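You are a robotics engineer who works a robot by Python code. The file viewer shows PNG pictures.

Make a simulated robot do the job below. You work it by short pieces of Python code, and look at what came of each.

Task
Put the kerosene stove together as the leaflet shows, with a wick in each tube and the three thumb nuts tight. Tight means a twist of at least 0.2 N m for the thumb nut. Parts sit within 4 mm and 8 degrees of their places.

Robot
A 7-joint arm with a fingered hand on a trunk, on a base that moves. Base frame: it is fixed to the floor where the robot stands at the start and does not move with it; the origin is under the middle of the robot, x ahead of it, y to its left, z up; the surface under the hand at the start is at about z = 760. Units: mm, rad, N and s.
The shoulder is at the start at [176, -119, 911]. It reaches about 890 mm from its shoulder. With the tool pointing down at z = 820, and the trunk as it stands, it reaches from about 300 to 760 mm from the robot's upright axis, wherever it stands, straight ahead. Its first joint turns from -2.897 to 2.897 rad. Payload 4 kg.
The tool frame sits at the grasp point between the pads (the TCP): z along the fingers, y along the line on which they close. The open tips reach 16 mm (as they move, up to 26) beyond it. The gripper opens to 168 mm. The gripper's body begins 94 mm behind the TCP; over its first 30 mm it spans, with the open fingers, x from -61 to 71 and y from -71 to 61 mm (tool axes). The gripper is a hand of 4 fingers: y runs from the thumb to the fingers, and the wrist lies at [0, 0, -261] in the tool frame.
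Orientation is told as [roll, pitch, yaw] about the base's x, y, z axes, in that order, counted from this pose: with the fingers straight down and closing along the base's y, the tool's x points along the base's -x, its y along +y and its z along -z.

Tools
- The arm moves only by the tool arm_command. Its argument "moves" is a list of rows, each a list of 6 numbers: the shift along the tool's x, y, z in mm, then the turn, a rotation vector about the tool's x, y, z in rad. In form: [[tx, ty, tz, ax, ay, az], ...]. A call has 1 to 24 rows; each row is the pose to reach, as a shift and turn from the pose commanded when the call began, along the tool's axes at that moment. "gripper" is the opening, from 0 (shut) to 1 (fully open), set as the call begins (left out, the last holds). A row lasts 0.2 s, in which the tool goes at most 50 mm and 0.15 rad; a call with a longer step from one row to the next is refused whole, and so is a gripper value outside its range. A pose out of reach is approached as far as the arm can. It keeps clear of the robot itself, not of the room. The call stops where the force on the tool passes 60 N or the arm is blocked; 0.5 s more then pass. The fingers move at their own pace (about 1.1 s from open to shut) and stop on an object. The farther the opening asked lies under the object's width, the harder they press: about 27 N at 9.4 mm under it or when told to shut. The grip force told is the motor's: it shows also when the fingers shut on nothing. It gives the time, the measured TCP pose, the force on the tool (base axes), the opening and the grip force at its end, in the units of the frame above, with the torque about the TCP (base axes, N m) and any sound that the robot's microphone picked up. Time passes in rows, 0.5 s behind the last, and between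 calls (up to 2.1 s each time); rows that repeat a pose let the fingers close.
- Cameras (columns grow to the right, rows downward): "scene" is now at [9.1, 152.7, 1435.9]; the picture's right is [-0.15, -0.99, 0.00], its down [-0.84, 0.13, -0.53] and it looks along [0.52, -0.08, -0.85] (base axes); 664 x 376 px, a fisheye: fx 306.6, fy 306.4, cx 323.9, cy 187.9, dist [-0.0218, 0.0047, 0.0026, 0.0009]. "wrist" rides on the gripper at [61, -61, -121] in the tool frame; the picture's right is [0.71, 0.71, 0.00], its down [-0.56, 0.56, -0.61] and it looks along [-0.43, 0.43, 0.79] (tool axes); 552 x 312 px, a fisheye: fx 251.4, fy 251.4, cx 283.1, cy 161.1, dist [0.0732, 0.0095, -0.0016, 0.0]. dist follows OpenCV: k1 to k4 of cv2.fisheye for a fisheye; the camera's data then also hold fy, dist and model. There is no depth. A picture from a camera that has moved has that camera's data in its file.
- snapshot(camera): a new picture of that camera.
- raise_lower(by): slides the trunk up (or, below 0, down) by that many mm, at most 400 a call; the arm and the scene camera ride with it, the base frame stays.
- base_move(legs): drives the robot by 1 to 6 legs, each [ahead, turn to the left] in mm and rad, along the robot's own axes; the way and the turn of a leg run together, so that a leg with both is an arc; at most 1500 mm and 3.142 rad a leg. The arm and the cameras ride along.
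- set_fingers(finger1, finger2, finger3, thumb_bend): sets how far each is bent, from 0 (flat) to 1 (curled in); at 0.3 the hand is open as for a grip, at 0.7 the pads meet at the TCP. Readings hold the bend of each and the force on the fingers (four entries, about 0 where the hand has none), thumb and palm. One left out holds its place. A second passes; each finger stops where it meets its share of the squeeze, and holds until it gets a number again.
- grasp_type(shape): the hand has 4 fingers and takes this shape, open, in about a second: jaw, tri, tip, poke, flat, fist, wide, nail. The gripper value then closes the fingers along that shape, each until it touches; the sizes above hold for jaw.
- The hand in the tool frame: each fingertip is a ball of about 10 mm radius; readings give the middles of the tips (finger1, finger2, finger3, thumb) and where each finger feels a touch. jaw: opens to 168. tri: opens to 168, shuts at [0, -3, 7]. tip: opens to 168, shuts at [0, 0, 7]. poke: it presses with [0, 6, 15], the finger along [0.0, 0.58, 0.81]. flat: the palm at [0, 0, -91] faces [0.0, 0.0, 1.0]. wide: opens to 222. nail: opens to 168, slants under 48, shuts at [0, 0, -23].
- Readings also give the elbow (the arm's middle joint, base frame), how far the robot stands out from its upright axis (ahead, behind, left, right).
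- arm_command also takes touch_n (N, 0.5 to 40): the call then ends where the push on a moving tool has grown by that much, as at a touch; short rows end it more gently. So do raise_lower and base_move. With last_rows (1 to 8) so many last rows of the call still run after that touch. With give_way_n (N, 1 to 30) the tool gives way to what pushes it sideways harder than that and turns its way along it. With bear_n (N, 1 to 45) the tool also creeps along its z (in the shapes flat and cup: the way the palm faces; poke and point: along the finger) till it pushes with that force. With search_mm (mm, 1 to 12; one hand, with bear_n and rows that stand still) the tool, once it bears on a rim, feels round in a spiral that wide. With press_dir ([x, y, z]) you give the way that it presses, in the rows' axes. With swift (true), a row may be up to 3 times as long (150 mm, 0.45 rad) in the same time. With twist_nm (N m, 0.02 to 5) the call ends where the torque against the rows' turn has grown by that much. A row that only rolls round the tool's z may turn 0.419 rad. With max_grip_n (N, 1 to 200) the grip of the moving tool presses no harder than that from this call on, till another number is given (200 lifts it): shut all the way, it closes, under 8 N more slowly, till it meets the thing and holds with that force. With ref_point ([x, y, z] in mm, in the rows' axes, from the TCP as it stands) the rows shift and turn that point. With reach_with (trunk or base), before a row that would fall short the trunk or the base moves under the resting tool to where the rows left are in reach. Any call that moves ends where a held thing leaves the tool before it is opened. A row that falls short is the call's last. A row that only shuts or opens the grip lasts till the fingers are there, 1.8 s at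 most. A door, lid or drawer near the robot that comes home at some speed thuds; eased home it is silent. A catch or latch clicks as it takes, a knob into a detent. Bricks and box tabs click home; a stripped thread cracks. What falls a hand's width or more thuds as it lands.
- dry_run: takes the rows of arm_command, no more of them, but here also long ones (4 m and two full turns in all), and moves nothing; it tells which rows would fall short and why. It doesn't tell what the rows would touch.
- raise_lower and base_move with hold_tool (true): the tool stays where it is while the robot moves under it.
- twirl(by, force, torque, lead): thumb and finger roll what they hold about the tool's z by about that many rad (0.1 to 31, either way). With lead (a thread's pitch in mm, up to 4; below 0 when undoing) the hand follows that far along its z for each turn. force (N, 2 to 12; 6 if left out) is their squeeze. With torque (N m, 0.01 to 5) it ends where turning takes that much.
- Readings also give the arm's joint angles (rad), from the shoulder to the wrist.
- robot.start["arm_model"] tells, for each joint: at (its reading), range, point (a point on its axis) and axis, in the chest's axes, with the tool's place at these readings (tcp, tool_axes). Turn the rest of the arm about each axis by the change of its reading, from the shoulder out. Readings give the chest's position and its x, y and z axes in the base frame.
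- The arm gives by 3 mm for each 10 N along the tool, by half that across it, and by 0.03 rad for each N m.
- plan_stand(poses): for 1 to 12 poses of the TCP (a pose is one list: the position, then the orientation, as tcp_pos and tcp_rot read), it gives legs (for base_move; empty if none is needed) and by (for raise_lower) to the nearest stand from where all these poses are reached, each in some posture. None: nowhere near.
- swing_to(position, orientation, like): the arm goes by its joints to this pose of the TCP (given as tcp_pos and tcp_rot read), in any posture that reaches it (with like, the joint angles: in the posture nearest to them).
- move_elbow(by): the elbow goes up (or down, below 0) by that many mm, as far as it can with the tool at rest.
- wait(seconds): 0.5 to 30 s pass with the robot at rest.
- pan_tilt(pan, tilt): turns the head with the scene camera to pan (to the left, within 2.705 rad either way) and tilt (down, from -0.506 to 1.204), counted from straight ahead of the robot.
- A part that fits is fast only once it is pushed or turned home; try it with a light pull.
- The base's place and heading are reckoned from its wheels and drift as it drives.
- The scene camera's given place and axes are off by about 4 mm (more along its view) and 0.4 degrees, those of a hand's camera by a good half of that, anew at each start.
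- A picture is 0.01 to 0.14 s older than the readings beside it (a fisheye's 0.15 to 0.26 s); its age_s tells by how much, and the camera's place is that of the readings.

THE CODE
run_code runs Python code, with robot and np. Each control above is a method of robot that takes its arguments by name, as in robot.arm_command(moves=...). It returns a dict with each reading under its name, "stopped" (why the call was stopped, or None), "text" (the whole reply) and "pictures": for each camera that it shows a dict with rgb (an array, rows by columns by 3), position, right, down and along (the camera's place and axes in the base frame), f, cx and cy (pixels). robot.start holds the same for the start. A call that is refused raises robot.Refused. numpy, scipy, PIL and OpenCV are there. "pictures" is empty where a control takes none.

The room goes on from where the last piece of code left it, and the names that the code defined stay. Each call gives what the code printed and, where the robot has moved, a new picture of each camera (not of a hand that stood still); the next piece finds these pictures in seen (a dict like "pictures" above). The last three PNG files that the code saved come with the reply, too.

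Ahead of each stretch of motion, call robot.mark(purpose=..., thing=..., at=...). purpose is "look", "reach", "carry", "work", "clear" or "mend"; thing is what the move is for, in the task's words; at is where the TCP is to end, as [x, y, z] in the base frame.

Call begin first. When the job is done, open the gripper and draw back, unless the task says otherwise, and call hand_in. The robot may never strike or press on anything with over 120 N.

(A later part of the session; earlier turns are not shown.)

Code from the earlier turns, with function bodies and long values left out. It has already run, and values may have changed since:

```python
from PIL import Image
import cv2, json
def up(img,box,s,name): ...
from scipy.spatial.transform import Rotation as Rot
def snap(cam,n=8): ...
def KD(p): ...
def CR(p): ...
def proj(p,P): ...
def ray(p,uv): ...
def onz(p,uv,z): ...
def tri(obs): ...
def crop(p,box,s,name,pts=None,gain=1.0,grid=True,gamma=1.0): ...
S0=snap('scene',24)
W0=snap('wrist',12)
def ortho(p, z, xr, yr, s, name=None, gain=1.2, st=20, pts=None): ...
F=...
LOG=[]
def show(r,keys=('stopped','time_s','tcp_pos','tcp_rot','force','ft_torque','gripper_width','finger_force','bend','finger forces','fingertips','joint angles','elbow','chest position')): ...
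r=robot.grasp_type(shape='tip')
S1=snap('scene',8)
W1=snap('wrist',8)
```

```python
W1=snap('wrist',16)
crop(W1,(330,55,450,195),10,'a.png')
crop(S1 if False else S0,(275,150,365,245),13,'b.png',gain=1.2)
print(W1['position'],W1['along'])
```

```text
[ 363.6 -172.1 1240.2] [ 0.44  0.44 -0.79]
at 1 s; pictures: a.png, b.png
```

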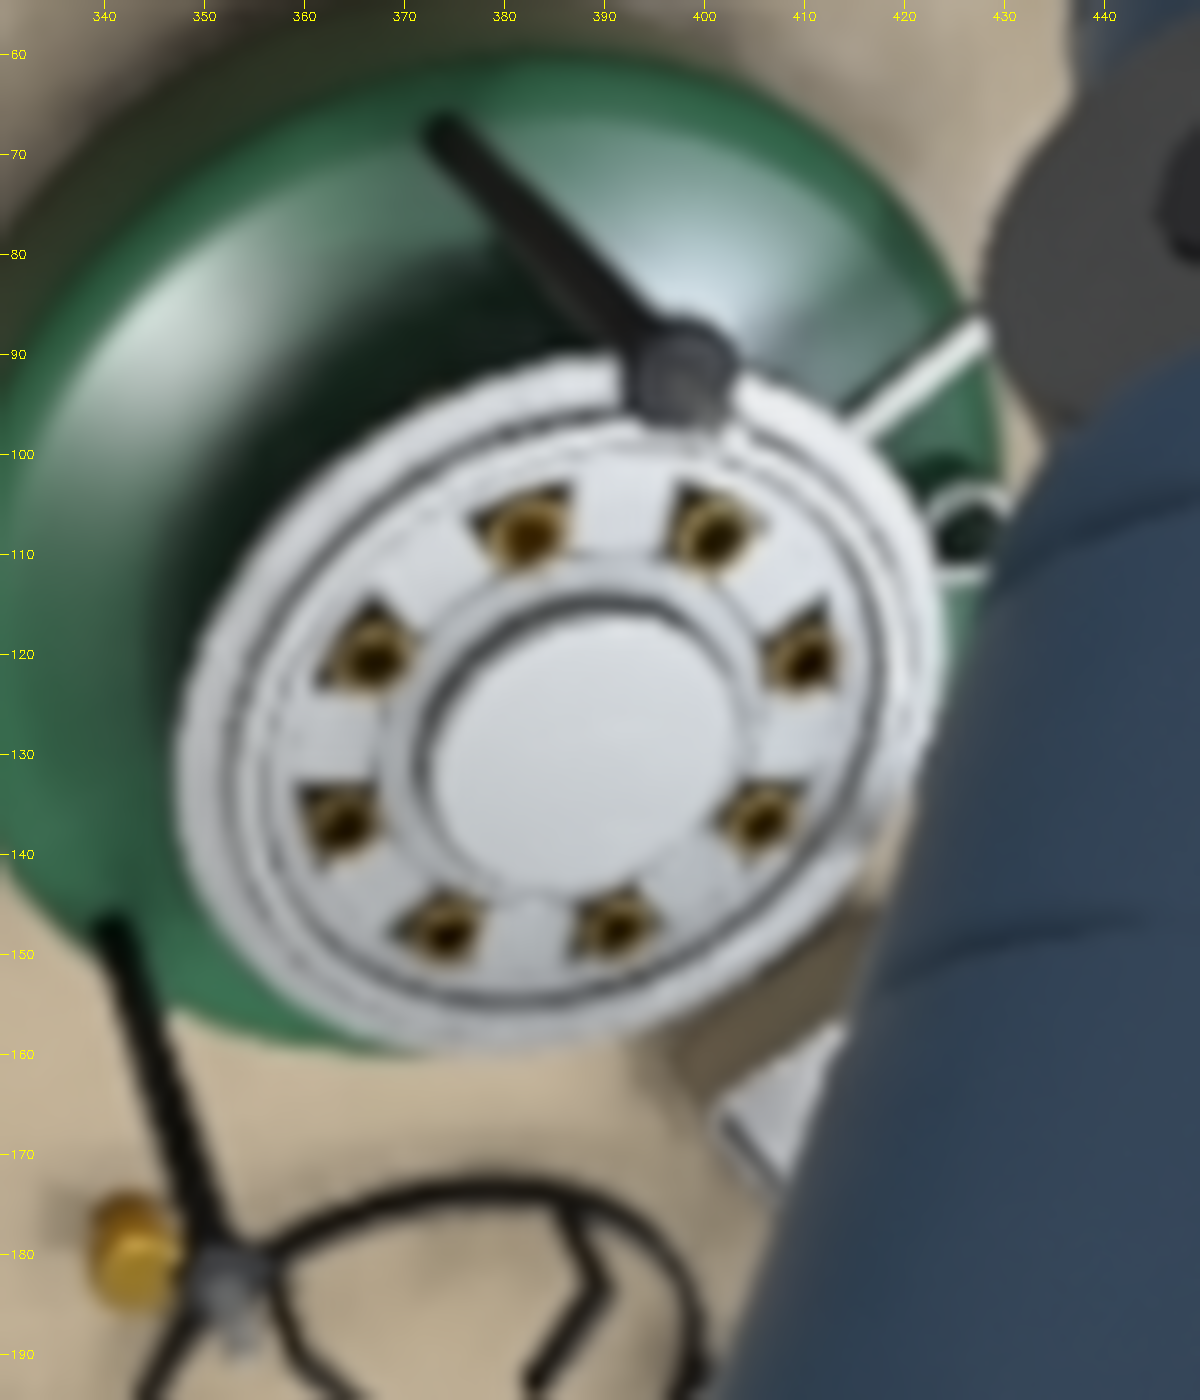

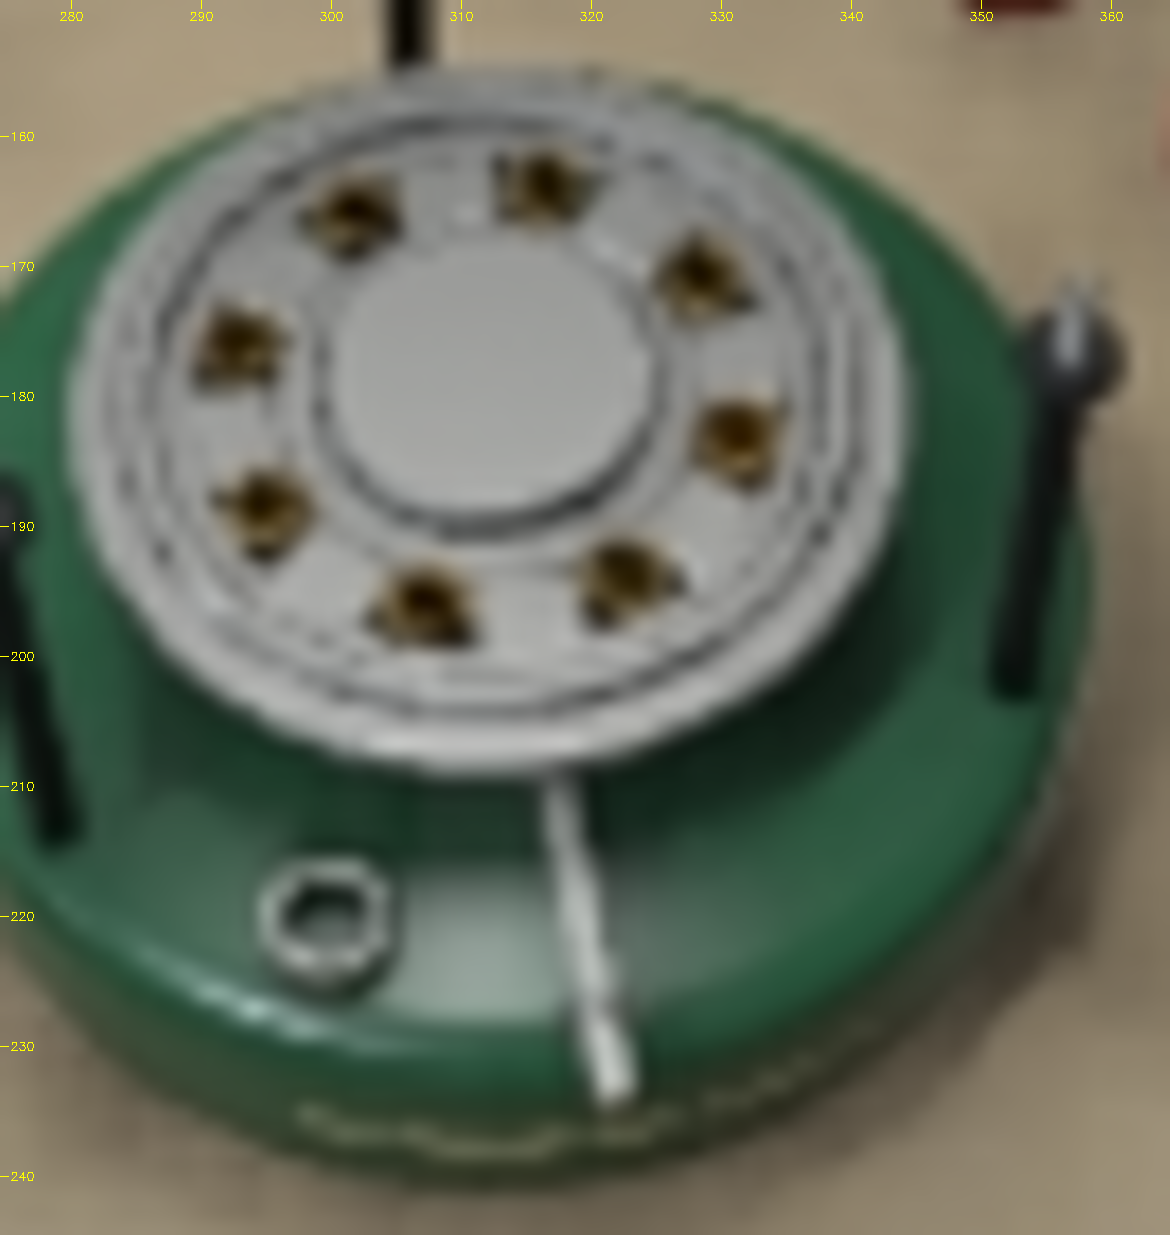

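```python
print('neck',tri([(S0,(299.7,219.9)),(W1,(426.5,107.9))]))
ts=[(316.3,164.0),(328.3,170.9),(331.2,183.2),(322.5,194.1),(307.0,196.1),(294.8,188.7),(292.8,176.2),(301.7,166.3)]
tw=[(363.8,136.6),(366.7,120.4),(382.2,108.2),(400.5,108.3),(409.9,120.5),(405.4,136.5),(391.2,147.2),(374.0,147.5)]
TT=np.array([tri([(S0,a),(W1,b)])[0] for a,b in zip(ts,tw)]); print(TT,TT.mean(0),np.linalg.norm(TT[:,:2]-TT.mean(0)[:2],axis=1))
for z in (820,825,830,835,840,845):
    print(z,onz(S0,[(317.6,209.5),(321.7,233)],z)[:,:2].ravel(),onz(W1,[(415,97),(427.5,87)],z)[:,:2].ravel())
for z in (858,):
    print(onz(S0,[(280,181),(344.6,180),(312,154.5),(312,209)],z))
print(onz(S0,[(272.9,188.6)],921),onz(S0,[(279,213.5)],812))
```

```text
neck (array([304.16, 159.45, 832.1 ]), [array([1.2, 1.3]), array([-0.34,  1.96])])
[[431.16 106.01 857.31]
 [407.62  81.22 857.25]
 [372.82  79.99 858.03]
 [347.17 103.33 858.49]
 [346.01 137.42 859.73]
 [369.6  162.39 859.37]
 [403.82 163.81 859.24]
 [430.03 140.8  857.38]] [388.53 121.87 858.35] [45.49 44.91 44.73 45.32 45.27 44.72 44.64 45.61]
820 [333.9  118.65 274.85 117.86] [307.75 127.68 276.96 126.7 ]
825 [331.26 118.92 272.7  118.14] [308.41 124.11 277.99 123.15]
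830 [328.62 119.2  270.54 118.42] [309.08 120.54 279.02 119.59]
835 [325.99 119.48 268.38 118.7 ] [309.74 116.98 280.05 116.04]
840 [323.35 119.75 266.22 118.99] [310.41 113.41 281.09 112.48]
845 [320.71 120.03 264.07 119.27] [311.07 109.84 282.12 108.93]
[[398.58 195.28 858.  ]
 [379.5   50.02 858.  ]
 [463.12 113.69 858.  ]
 [316.8  132.41 858.  ]]
[[340.13 206.17 921.  ]] [[340.51 207.67 812.  ]]
at 1 s; pictures: none, as the robot has not moved
```

```python
r=robot.snapshot(camera='wrist'); print(r['text'])
r=robot.set_fingers(finger3=1.0,finger2=0.52,thumb_bend=0.52); print(r['text'])
S2=snap('scene',8); W2=snap('wrist',8)
crop(S2,(360,0,520,130),7,'a.png',gain=1.3)
```

```text
taken
time_s: 2.2
tcp_pos: [424.4, -111.9, 1119.5]
tcp_rot: [0.001, 0.0, 0.0]
force: [-0.3, 0.3, 0.2]
mean force: [0.05, -0.13, -0.27]
ft_torque: [0.01, 0.03, -0.01]
gripper_width: 119.4
finger_force: 0.0
shape: fingers
bend: [0.05, 0.45, 0.41, 0.52]
finger forces: [0.0, 0.1, 0.1, 0.0, 0.0, 0.0]
fingertips: [[124.3, -0.3, -12.7], [0.0, 61.8, 11.5], [-69.4, 0.0, 13.1], [0.1, -48.3, 6.2]]
joint angles: [0.796, -0.826, -0.182, 1.431, 0.0, 1.892, -1.541]
elbow: [166.2, -121.1, 1254.1]
trunk travel left (down, up): [-475.0, 115.0]
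robot x, y, heading: [-0.7, 4.6, 0.001]
stands out: [509.0, 255.0, 267.0, 267.0]
chest position: [-0.9, 0.2, 992.0]
chest axes: [[1.0, 0.0, 0.0], [0.0, 1.0, 0.0], [0.0, 0.0, 1.0]]
head pan, tilt: [-0.148, 1.012]
at 2 s; pictures: scene, wrist, a.png
```

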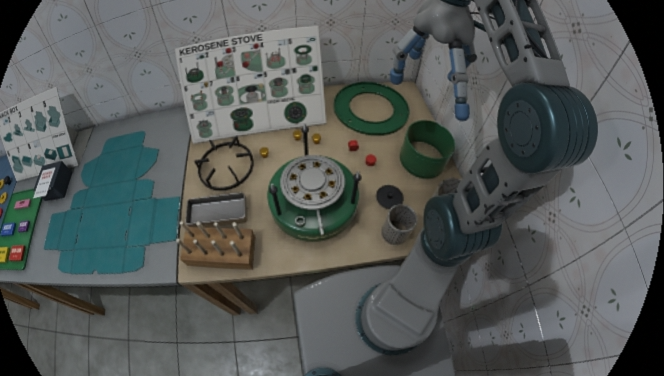

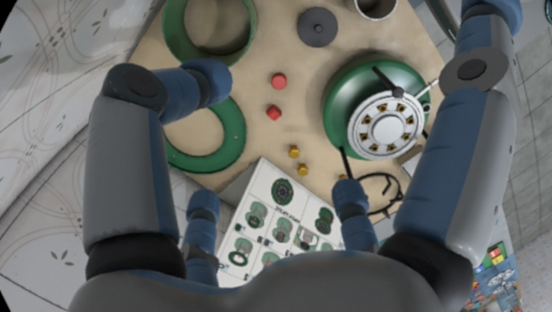

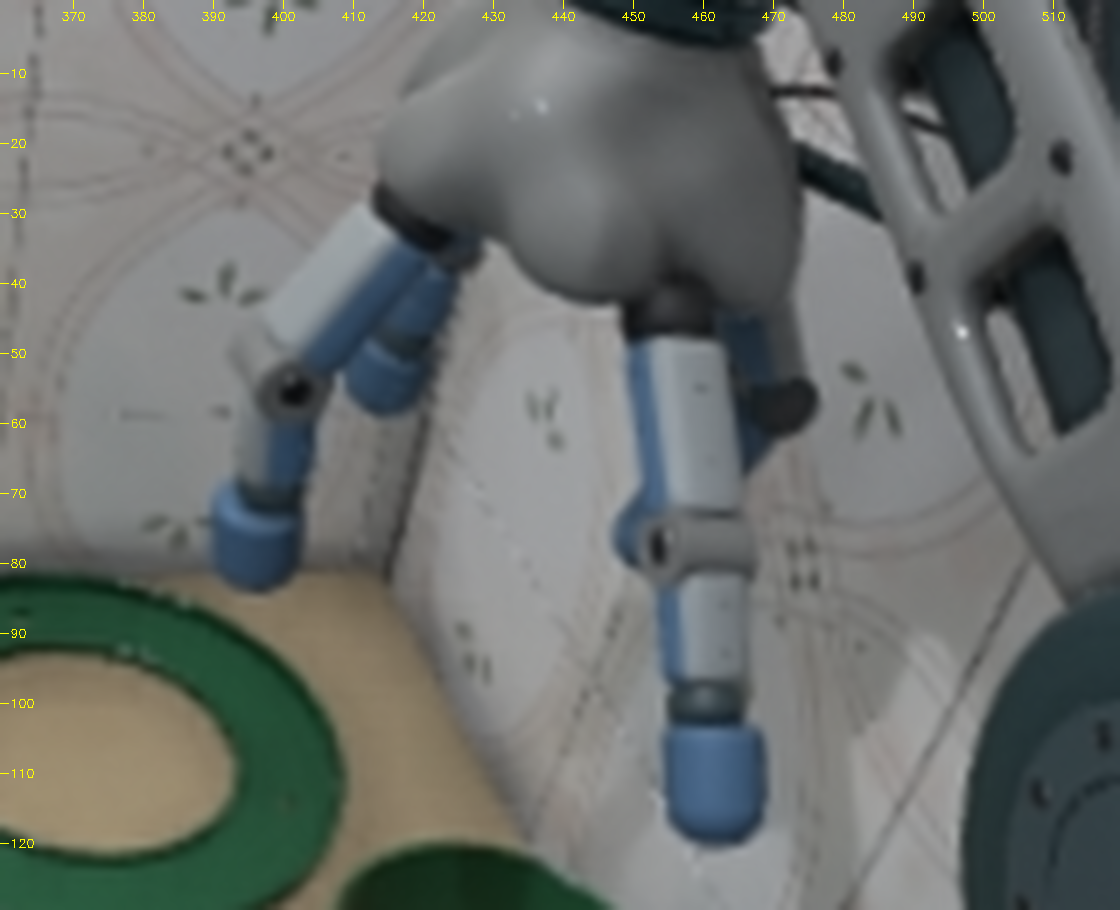

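```python
r=robot.wait(seconds=1.0); print(r['text'])
S2=snap('scene',8); W2=snap('wrist',8)
crop(S2,(360,0,520,130),7,'a.png',gain=1.3)
```

```text
time_s: 3.2
tcp_pos: [424.4, -111.9, 1119.5]
tcp_rot: [0.001, 0.0, 0.0]
force: [-0.3, -0.2, 0.4]
mean force: [-0.29, 0.05, -0.23]
ft_torque: [-0.03, -0.01, -0.01]
gripper_width: 119.5
finger_force: 0.2
shape: fingers
bend: [0.05, 0.51, 0.64, 0.52]
finger forces: [0.1, 0.0, 0.1, 0.2, 0.1, 0.0]
fingertips: [[124.3, -0.3, -12.7], [0.1, 48.0, 7.7], [-19.8, 0.5, 8.9], [-0.5, -46.4, 6.8]]
joint angles: [0.796, -0.826, -0.182, 1.431, 0.0, 1.892, -1.543]
elbow: [166.2, -121.1, 1254.1]
trunk travel left (down, up): [-475.0, 115.0]
robot x, y, heading: [-0.7, 4.6, 0.001]
stands out: [492.0, 255.0, 267.0, 267.0]
chest position: [-0.9, 0.2, 992.0]
chest axes: [[1.0, 0.0, 0.0], [0.0, 1.0, 0.0], [0.0, 0.0, 1.0]]
head pan, tilt: [-0.148, 1.012]
at 3 s; pictures: scene, wrist, a.png
```

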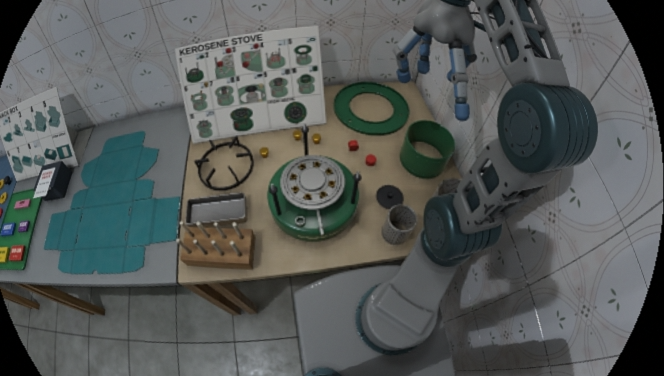

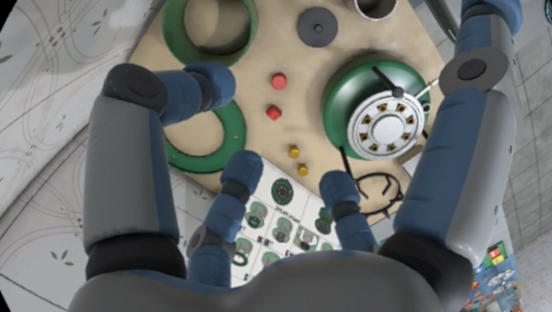

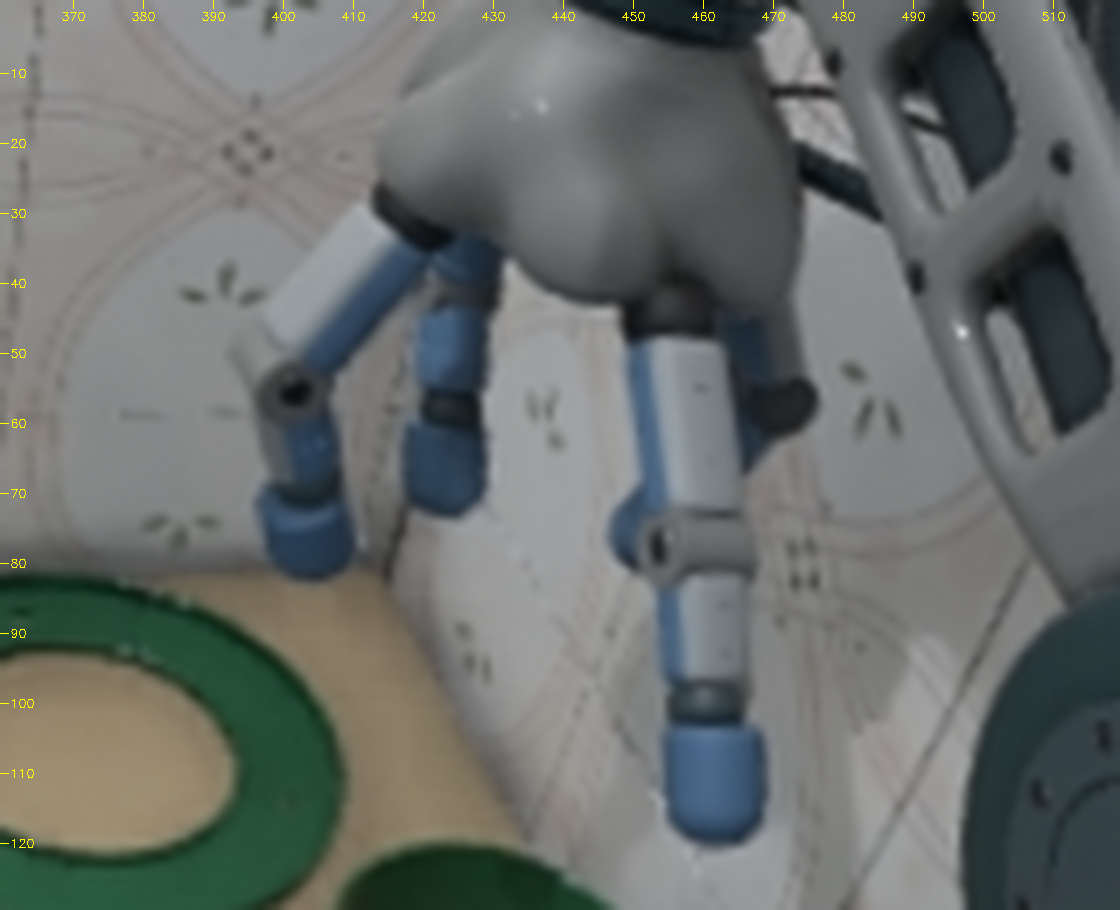

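```python
R0=np.diag([-1.,1,-1])
def RR(yaw=0,pitch=0,roll=0): return Rot.from_euler('xyz',[roll,pitch,yaw],degrees=True).as_matrix()@R0
def Rm(r): return Rot.from_euler('xyz',r['tcp_rot']).as_matrix()@R0
def eul(R): return Rot.from_matrix(R@R0.T).as_euler('xyz')
CMD=[np.array(r['tcp_pos'],float),RR(0)]
LAST=r
def rows_for(poses):
    p0,Ra=CMD
    return [list(map(float,np.r_[Ra.T@(np.asarray(p)-p0),Rot.from_matrix(Ra.T@R).as_rotvec()])) for p,R in poses]
def path(wps,step=40,astep=0.13,ease=True,blend=25,start=None):
    # dense polyline with rounded corners, sampled at even speed with a soft start and end
    P=[np.array(CMD[0] if start is None else start[0],float)];Rs=[CMD[1] if start is None else start[1]]
    for w in wps:
        P.append(np.array(w[0],float)); Rs.append(Rs[-1] if len(w)<2 or w[1] is None else w[1])
    dp=[P[0]];dr=[Rs[0]]
    for i in range(1,len(P)):
        rv=Rot.from_matrix(Rs[i-1].T@Rs[i]).as_rotvec()
        n=max(2,int(max(np.linalg.norm(P[i]-P[i-1]),np.linalg.norm(rv)*step/astep)))
        for t in np.linspace(0,1,n+1)[1:]:
            dp.append(P[i-1]*(1-t)+P[i]*t); dr.append(Rs[i-1]@Rot.from_rotvec(rv*t).as_matrix())
    dp=np.array(dp)
    if blend and len(P)>2:
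        q=dp.copy(); N=len(dp)
        for i in range(N):
            h=min(blend,i,N-1-i); q[i]=dp[i-h:i+h+1].mean(0)
        dp=q
    c=[0]
    for i in range(1,len(dp)):
        a=np.linalg.norm(Rot.from_matrix(dr[i-1].T@dr[i]).as_rotvec())
        c.append(c[-1]+max(np.linalg.norm(dp[i]-dp[i-1])/step,a/astep,1e-9))
    c=np.array(c); L=c[-1]
    if ease and L>1.5:
        n=int(np.ceil(L+1.2)); w=np.ones(n); w[0]=.5; w[-1]=.35
        if n>3: w[-2]=.75
        while L/w.sum()>1: w=np.insert(w,1,1.)
    else: w=np.ones(max(1,int(np.ceil(L))))
    out=[]
    for s in np.cumsum(w)/w.sum()*L:
        j=min(max(np.searchsorted(c,s),1),len(c)-1); t=np.clip((s-c[j-1])/(c[j]-c[j-1]),0,1)
        out.append((dp[j-1]*(1-t)+dp[j]*t,dr[j-1]@Rot.from_rotvec(Rot.from_matrix(dr[j-1].T@dr[j]).as_rotvec()*t).as_matrix()))
    out[-1]=(P[-1],Rs[-1])
    return out
def brief(r):
    s=f"t={r['time_s']} stop={r['stopped']} pos={r['tcp_pos']} rot={np.round(np.degrees(r['tcp_rot']),1)} F={r['force']} T={r['ft_torque']} w={r['gripper_width']} gf={r['finger_force']} ff={r['finger forces']}"
    for k in r:
        if k not in robot.start: s+=f" | {k}={r[k]}"
    print(s)
def sync(r):
    global LAST
    LAST=r; CMD[0]=np.array(r['tcp_pos'],float); CMD[1]=Rm(r)
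def run(poses,quiet=False,**kw):
    global LAST
    for i in range(0,len(poses),24):
        ch=poses[i:i+24]
        r=robot.arm_command(moves=rows_for(ch),**kw); LAST=r; LOG.append(r['text'])
        if r['stopped'] or 'bear_n' in kw or 'give_way_n' in kw: sync(r)
        else: CMD[0]=np.array(ch[-1][0],float); CMD[1]=ch[-1][1]
        if r['stopped']: break
    if not quiet: brief(r); print('   cmd-meas',CMD[0]-r['tcp_pos'],'q',r['joint angles'],'elbow',r['elbow'],'chest z',r['chest position'][2])
    return r
def go(wps,step=40,astep=0.13,hold=0,blend=25,ease=True,**kw):
    ps=path(wps,step,astep,ease,blend); ps+= [ps[-1]]*hold
    return run(ps,**kw)
def dry(wps,step=40):
    ps=[(np.array(w[0],float),w[1]) for w in wps]
    return robot.dry_run(moves=rows_for(ps))['text']
VIEWS={}
def look(name,cams=('wrist','scene'),n=8):
    out=[]
    for c in cams:
        p=snap(c,n); p['tcp']=np.array(LAST['tcp_pos']); p['R']=Rm(LAST); p['tips']=np.array(LAST['fingertips']); VIEWS[c[0].upper()+name]=p; out.append(p)
    return out
VIEWS.update(S0=S0,W0=W0,W1=W1)
print(dry([((490,-50,930),RR(-12)),((496,-53,775),RR(-12)),((496,-53,960),RR(-12)),((304,159,960),RR(-12)),((304,159,838),RR(-12)),((250,119,838),RR(0))]))
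robot.mark(purpose='reach',thing='filler cap',at=[496,-53,775])
r=go([((490,-50,930),RR(-12))],hold=1)
print(r['bend'],r['fingertips'])
W3,S3=look('3')
crop(W3,(0,0,552,312),2.6,'a.png')
```

```text
every row is in reach
fingertips at the last pose, as now bent (base frame): [[126.0, 120.0, 851.0], [250.0, 168.0, 831.0], [270.0, 120.0, 829.0], [250.0, 73.0, 831.0]]
t=5.4 stop=None pos=[488.3, -47.9, 928.7] rot=[ -0.1   0.  -12. ] F=[-0.7, -0.3, 0.2] T=[-0.02, 0.04, 0.0] w=119.4 gf=0.0 ff=[0.0, 0.0, 0.0, 0.0, 0.1, 0.0] | joints allow a turn about the tool's z of=[4.538, -1.92]
   cmd-meas [ 1.7 -2.1  1.3] q [0.688, -0.878, -0.044, 1.967, 0.003, 1.216, -1.176] elbow [208.9, -102.5, 1254.7] chest z 992.0
[0.05, 0.52, 0.93, 0.52] [[124.3, -0.3, -12.7], [-0.3, 47.0, 6.5], [24.4, -0.3, -35.0], [-0.5, -46.4, 6.8]]
at 5 s; pictures: scene, wrist, a.png
```

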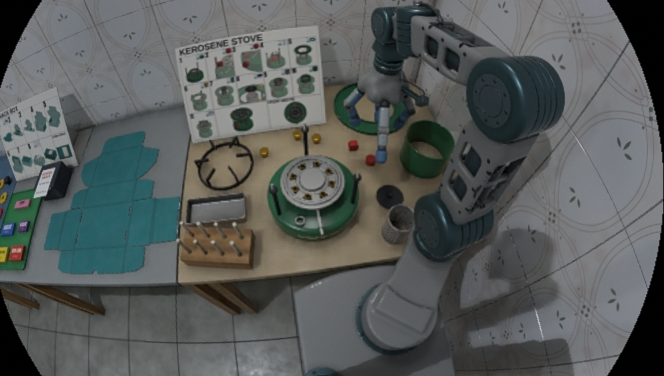

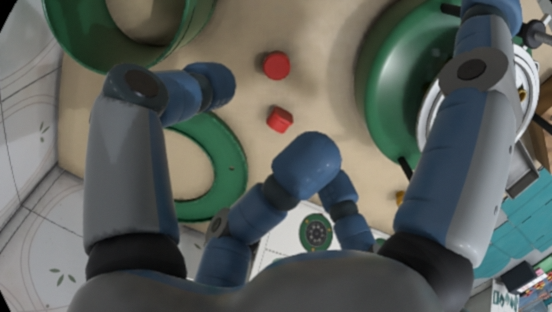

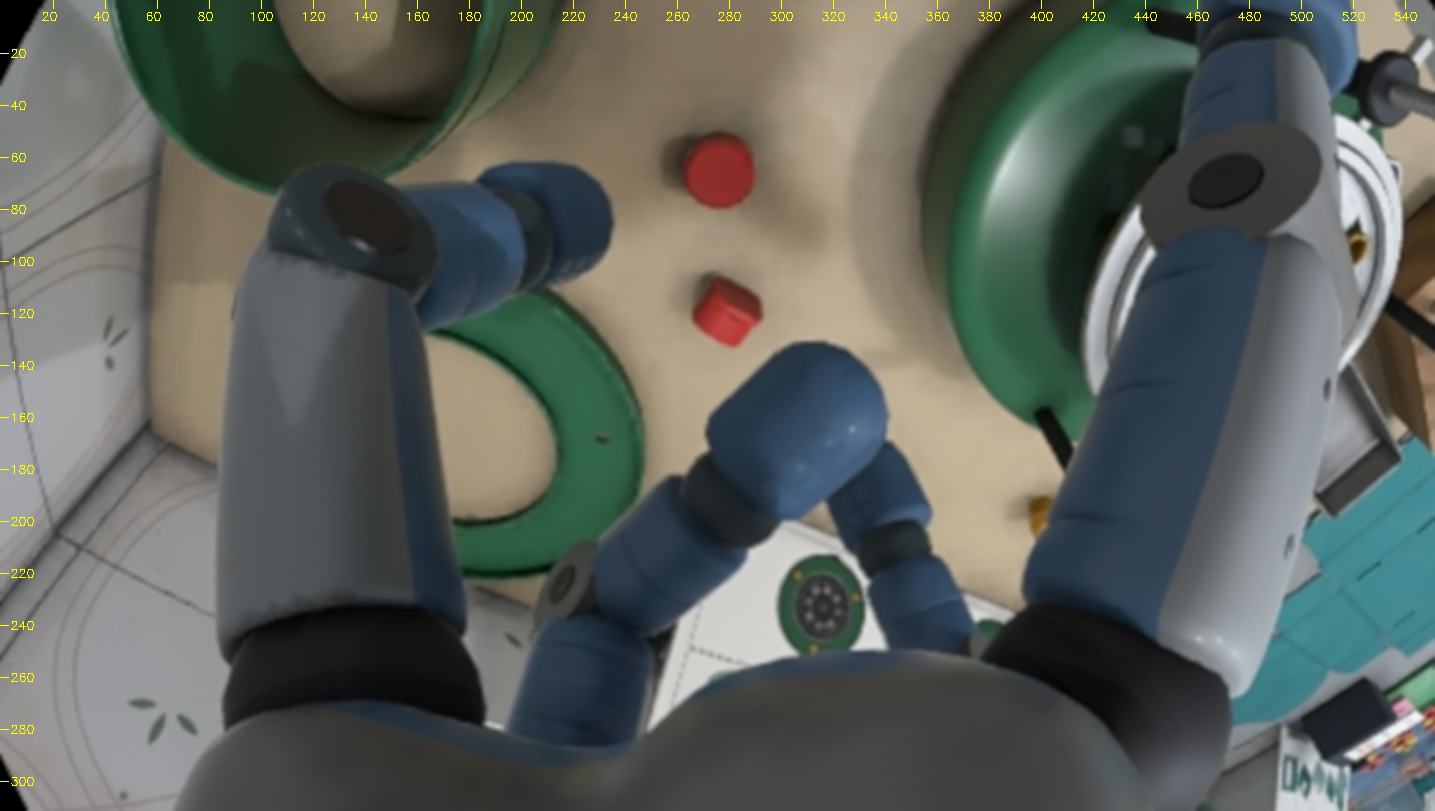

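```python
W3,S3=look('3',n=16)
crop(S3,(325,40,465,180),8,'a.png',gain=1.4)
crop(W3,(245,40,315,140),11,'b.png',gain=1.2,gamma=0.8)
crop(W3,(285,200,350,260),14,'c.png',gain=1.1,gamma=0.7)
print(W3['position'])
```

```text
[ 413.8  -95.4 1048.7]
at 5 s; pictures: a.png, b.png, c.png
```

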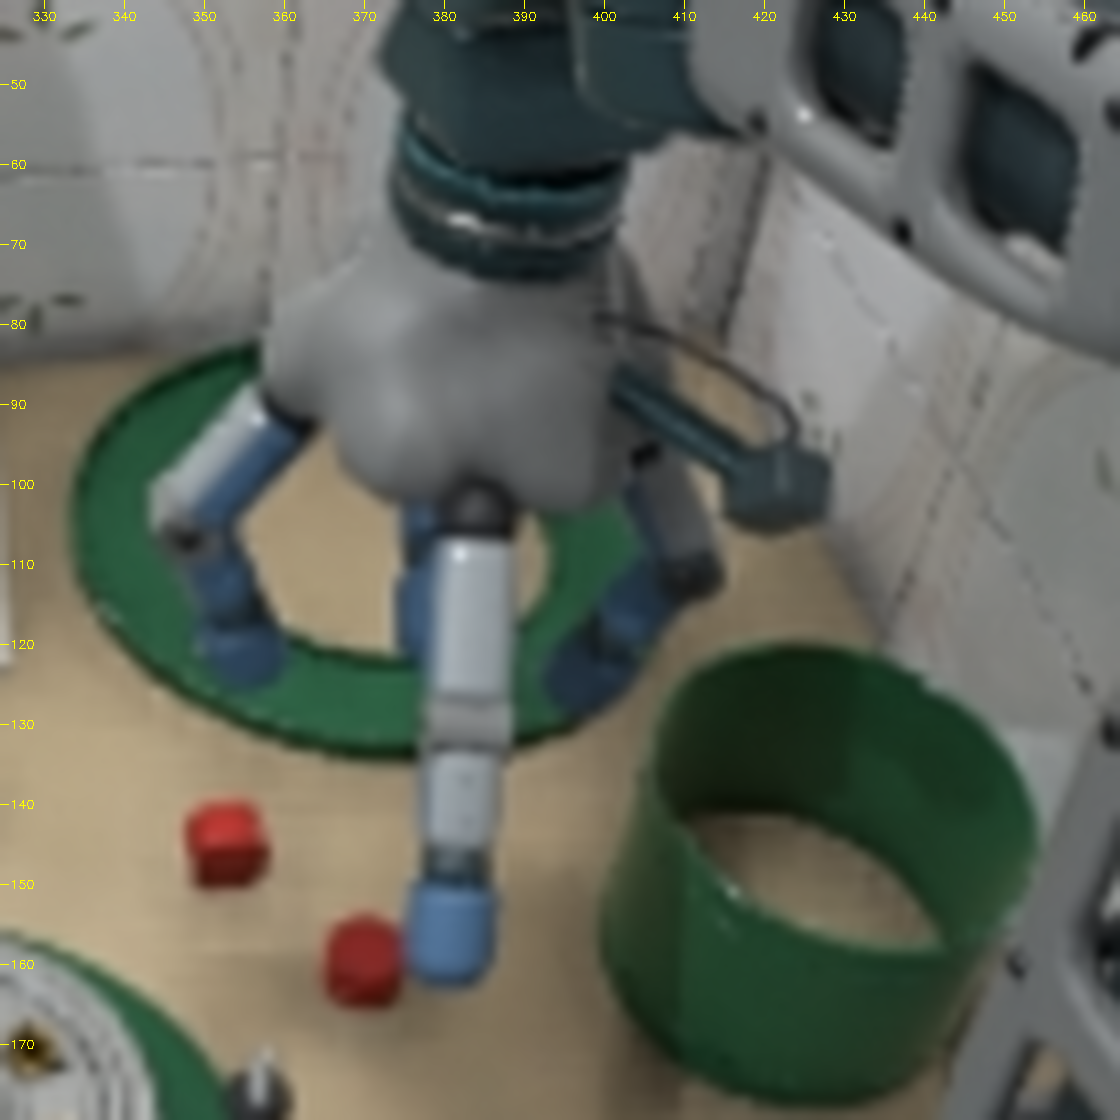

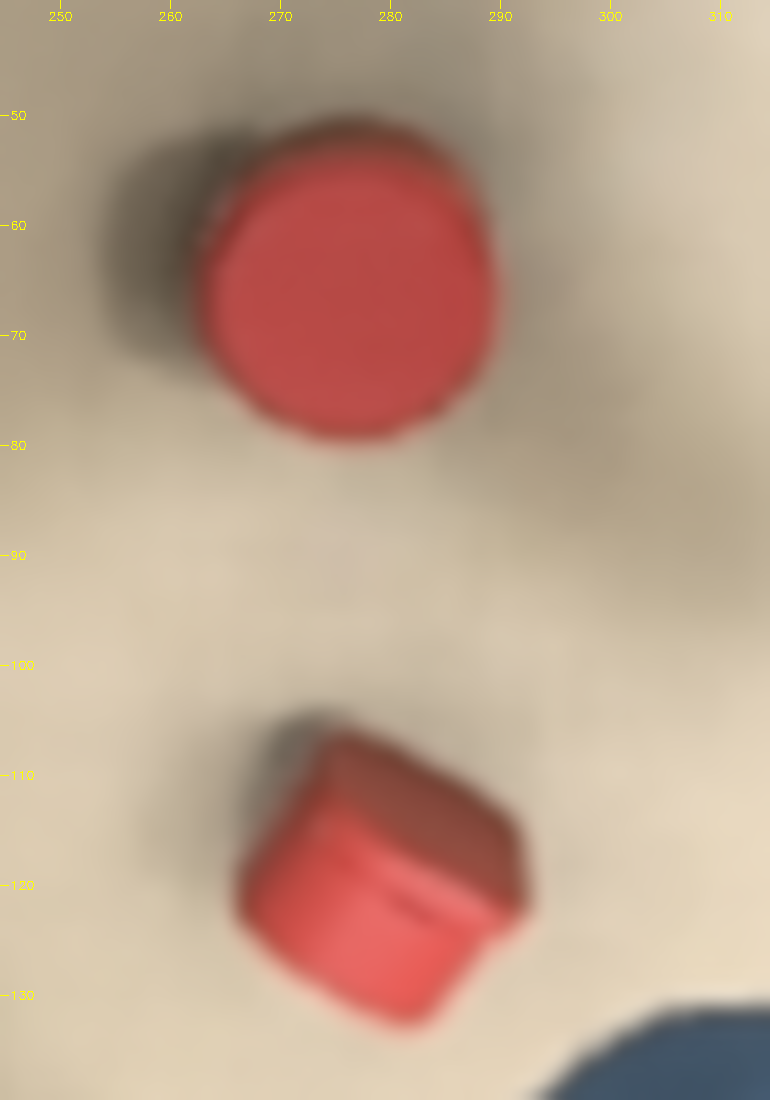

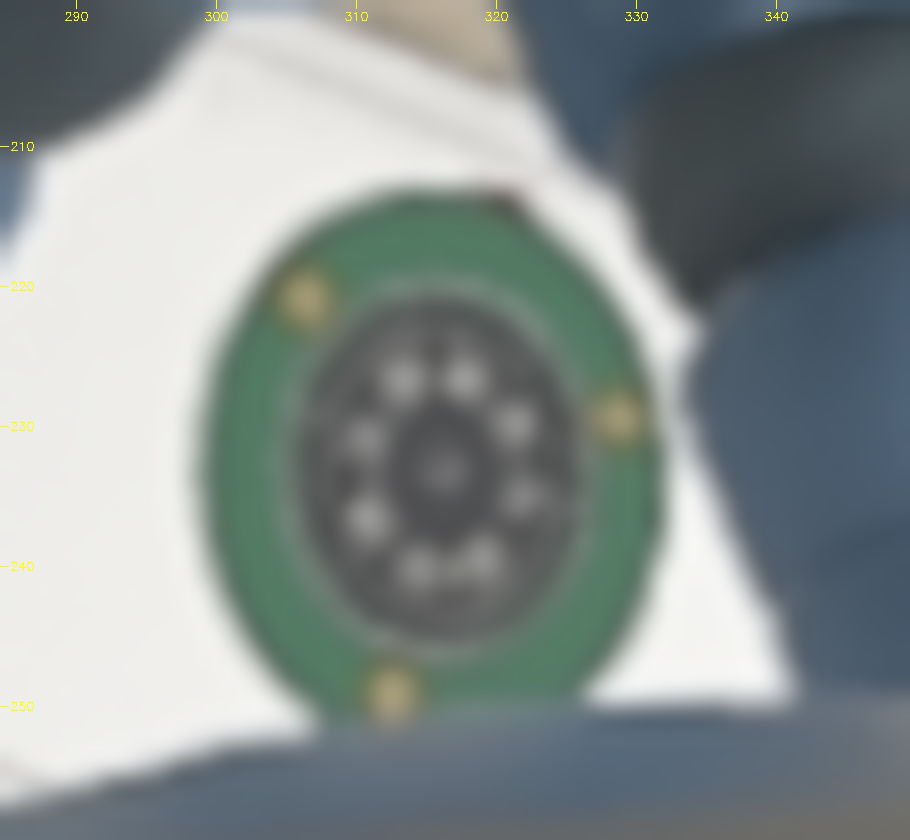

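```python
def ball(p,c,rad=10,n=40):
    d=c-p['position']; L=np.linalg.norm(d); d=d/L; a=np.cross(d,[0.3,0.2,1]); a/=np.linalg.norm(a); b=np.cross(d,a)
    t=np.linspace(0,2*np.pi,n,endpoint=False); k=np.sqrt(1-rad**2/L**2)
    return proj(p,c-d*rad**2/L+rad*k*(np.outer(np.cos(t),a)+np.outer(np.sin(t),b)))
def circ(c,rad,n=60):
    t=np.linspace(0,2*np.pi,n,endpoint=False); return np.array(c,float)+rad*np.stack([np.cos(t),np.sin(t),0*t],1)
def tipsw(p): return p['tcp']+p['tips']@p['R'].T
crop(S3,(335,95,425,170),13,'a.png',gain=1.4,pts=np.vstack([ball(S3,c) for c in tipsw(S3)]))
crop(W3,(170,45,370,215),6,'b.png',gain=1.3,pts=np.vstack([ball(W3,c) for c in tipsw(W3)]))
for p in (W0,W3):
    print(p['position'],CR(p))
print(W3['R'].T@(W3['position']-W3['tcp']), W3['R'].T@CR(W3))
```

```text
[ 363.6 -172.  1240.2] [[-0.71  0.56  0.44]
 [ 0.71  0.56  0.44]
 [-0.    0.62 -0.79]]
[ 413.8  -95.4 1048.7] [[-0.54  0.66  0.52]
 [ 0.84  0.43  0.33]
 [-0.    0.61 -0.79]]
[  62.96  -62.23 -119.88] [[ 0.71 -0.56 -0.43]
 [ 0.71  0.56  0.44]
 [-0.   -0.62  0.79]]
at 5 s; pictures: a.png, b.png
```

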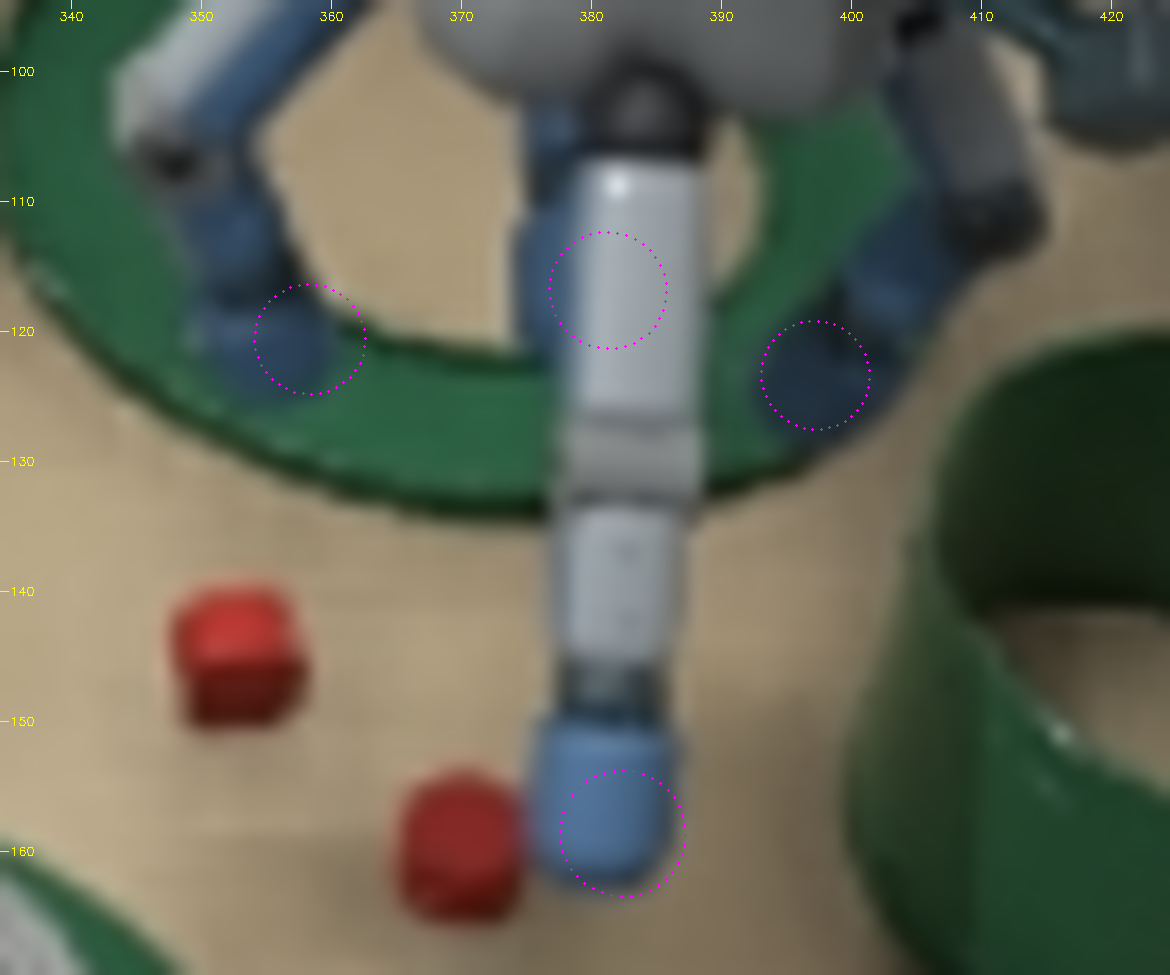

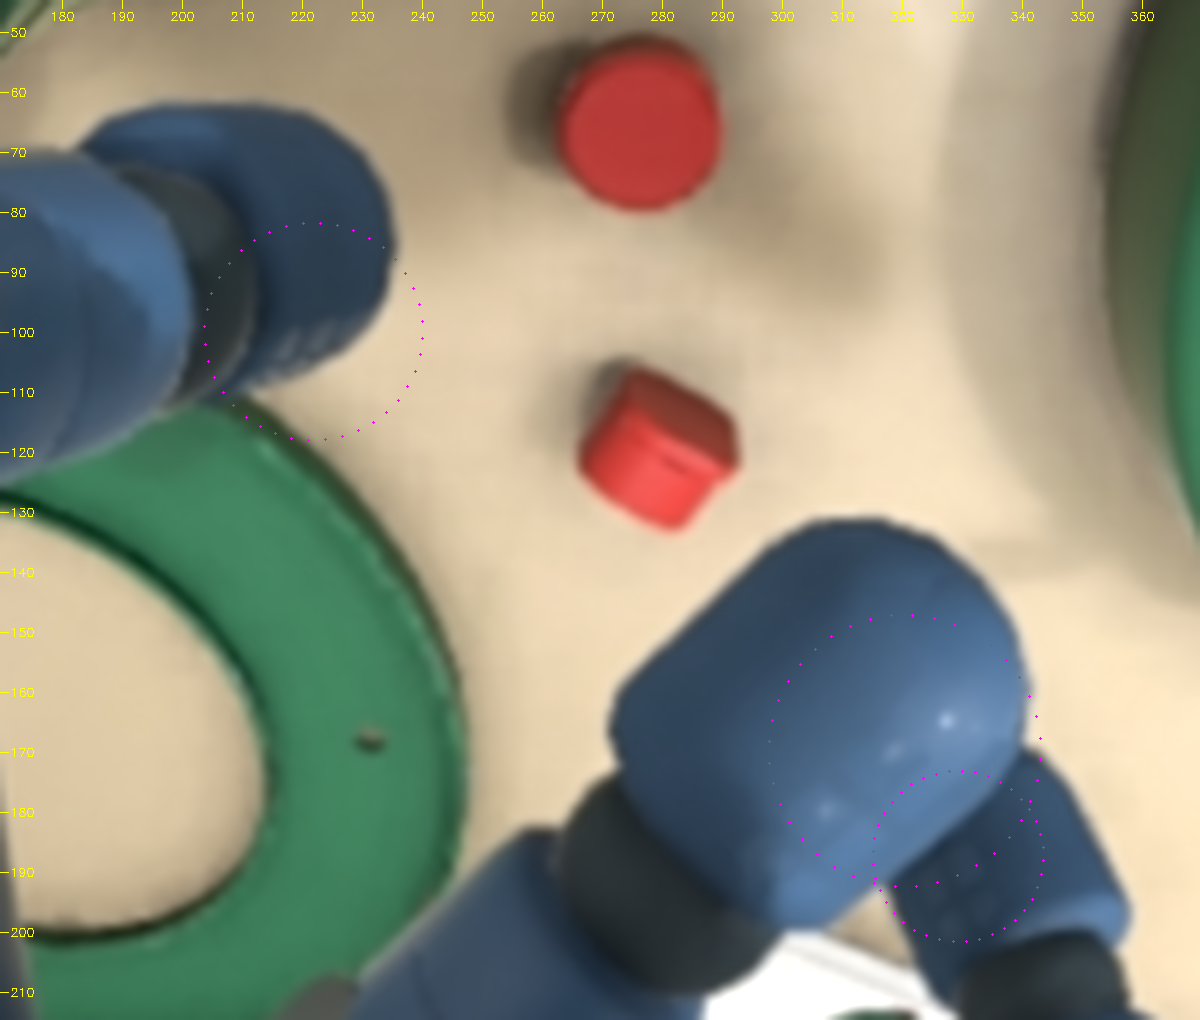

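```python
print(LAST['text'])
print(LAST['pictures']['wrist']['position'], W3['position'], seen['wrist']['position'] if 'wrist' in seen else None)
for rr in (robot.start,LAST):
    p=rr['pictures']['wrist']; R=Rm(rr); print(R.T@(p['position']-rr['tcp_pos'])); print(np.round(R.T@CR(p),4).tolist())
r=robot.snapshot(camera='wrist'); print(r.keys(), r['pictures']['wrist']['position'])
print(dry([(CMD[0],CMD[1])]))
```

```text
time_s: 5.4
tcp_pos: [488.3, -47.9, 928.7]
tcp_rot: [-0.002, 0.0, -0.21]
force: [-0.7, -0.3, 0.2]
ft_torque: [-0.02, 0.04, 0.0]
gripper_width: 119.4
finger_force: 0.0
shape: fingers
bend: [0.05, 0.52, 0.93, 0.52]
finger forces: [0.0, 0.0, 0.0, 0.0, 0.1, 0.0]
fingertips: [[124.3, -0.3, -12.7], [-0.3, 47.0, 6.5], [24.4, -0.3, -35.0], [-0.5, -46.4, 6.8]]
joint angles: [0.688, -0.878, -0.044, 1.967, 0.003, 1.216, -1.176]
elbow: [208.9, -102.5, 1254.7]
joints allow a turn about the tool's z of: [4.538, -1.92]
trunk travel left (down, up): [-475.0, 115.0]
robot x, y, heading: [-0.7, 4.6, 0.001]
stands out: [549.0, 255.0, 267.0, 267.0]
chest position: [-0.8, 0.3, 992.0]
chest axes: [[1.0, 0.0, -0.0001], [0.0, 1.0, -0.0001], [0.0001, 0.0001, 1.0]]
head pan, tilt: [-0.148, 1.012]
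Traceback (most recent call last):
  File "code13", line 3, in <module>
    print(LAST['pictures']['wrist']['position'], W3['position'], seen['wrist']['position'] if 'wrist' in seen else None)
          ~~~~~~~~~~~~~~~~^^^^^^^^^
KeyError: 'wrist'
at 5 s; pictures: none, as the robot has not moved
```

```python
print(W3['position'], seen['wrist']['position'] if 'wrist' in seen else None)
p=robot.start['pictures']['wrist']; R=Rm(robot.start); print(R.T@(p['position']-robot.start['tcp_pos'])); print(np.round(R.T@CR(p),4).tolist())
r=robot.snapshot(camera='wrist'); print(r.keys(), r['pictures']['wrist']['position'])
print(robot.dry_run(moves=[[0,0,0,0,0,0]]))
print(CMD[0]+np.array(LAST['fingertips'])@CMD[1].T)
```

```text
[ 413.8  -95.4 1048.7] [ 413.8  -95.4 1048.7]
[  60.8   -60.08 -120.76]
[[0.7078, -0.5563, -0.4353], [0.7064, 0.5589, 0.4343], [0.0017, -0.6149, 0.7886]]
dict_keys(['stopped', 'text', 'taken', 'pictures']) [ 413.8  -95.4 1048.7]
{'stopped': None, 'text': 'every row is in reach\nfingertips at the last pose, as now bent (base frame): [[369.0, -24.0, 943.0], [500.0, -3.0, 923.0], [467.0, -44.0, 965.0], [480.0, -95.0, 923.0]]', 'every row is in reach': '', 'fingertips at the last pose, as now bent (base frame)': [[369.0, -24.0, 943.0], [500.0, -3.0, 923.0], [467.0, -44.0, 965.0], [480.0, -95.0, 923.0]], 'pictures': {}}
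[[368.35 -24.45 942.7 ]
 [500.07  -4.09 923.5 ]
 [466.07 -45.22 965.  ]
 [480.84 -95.49 923.2 ]]
at 5 s; pictures: scene, wrist
```

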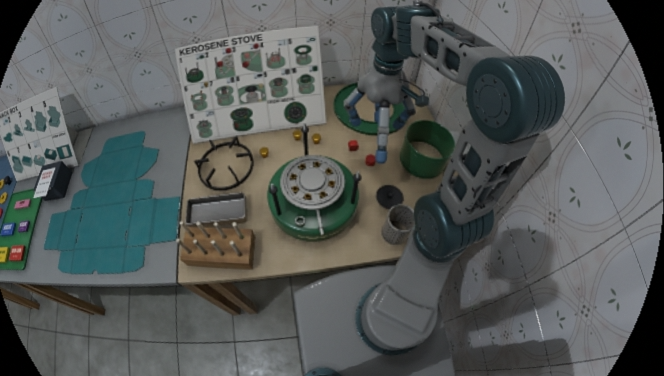

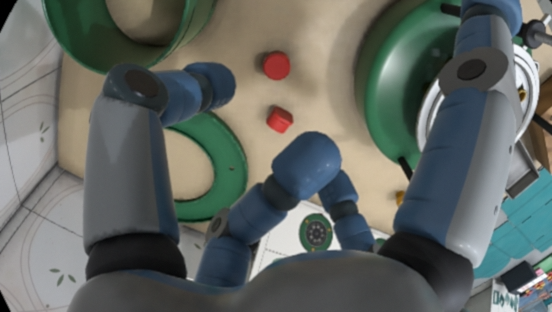

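```python
r=robot.wait(seconds=0.5); LAST=r; brief(r); print(r['bend'],r['fingertips'],r['joint angles'],r['chest position'])
W4,S4=look('4',n=12)
print(W4['position'],W4['R'].T@(W4['position']-W4['tcp']),S4['position'],S3['position'])
print(np.abs(W4['f32']-W3['f32'])[40:130,250:300].mean())
crop(W4,(170,45,370,215),6,'b.png',gain=1.3,pts=np.vstack([ball(W4,c) for c in tipsw(W4)]))
crop(S4,(335,95,425,170),13,'a.png',gain=1.4,pts=np.vstack([ball(S4,c) for c in tipsw(S4)]))
```

```text
t=5.9 stop=None pos=[489.5, -47.8, 927.1] rot=[ -0.1   0.  -12. ] F=[-0.1, 0.1, 0.0] T=[0.01, 0.0, 0.0] w=119.4 gf=0.0 ff=[0.0, 0.0, 0.0, 0.0, 0.1, 0.0] | mean force=[-0.04, 0.28, 0.0]
[0.05, 0.52, 0.96, 0.52] [[124.3, -0.3, -12.7], [-0.3, 47.0, 6.5], [24.8, -0.3, -42.7], [-0.5, -46.4, 6.8]] [0.689, -0.878, -0.044, 1.969, 0.003, 1.216, -1.176] [-0.9, 0.2, 992.0]
[ 413.5  -95.9 1048.6] [  64.3   -63.13 -121.37] [   9.1  152.7 1435.9] [   9.2  152.9 1435.9]
2.5625248
at 6 s; pictures: scene, wrist, b.png, a.png
```

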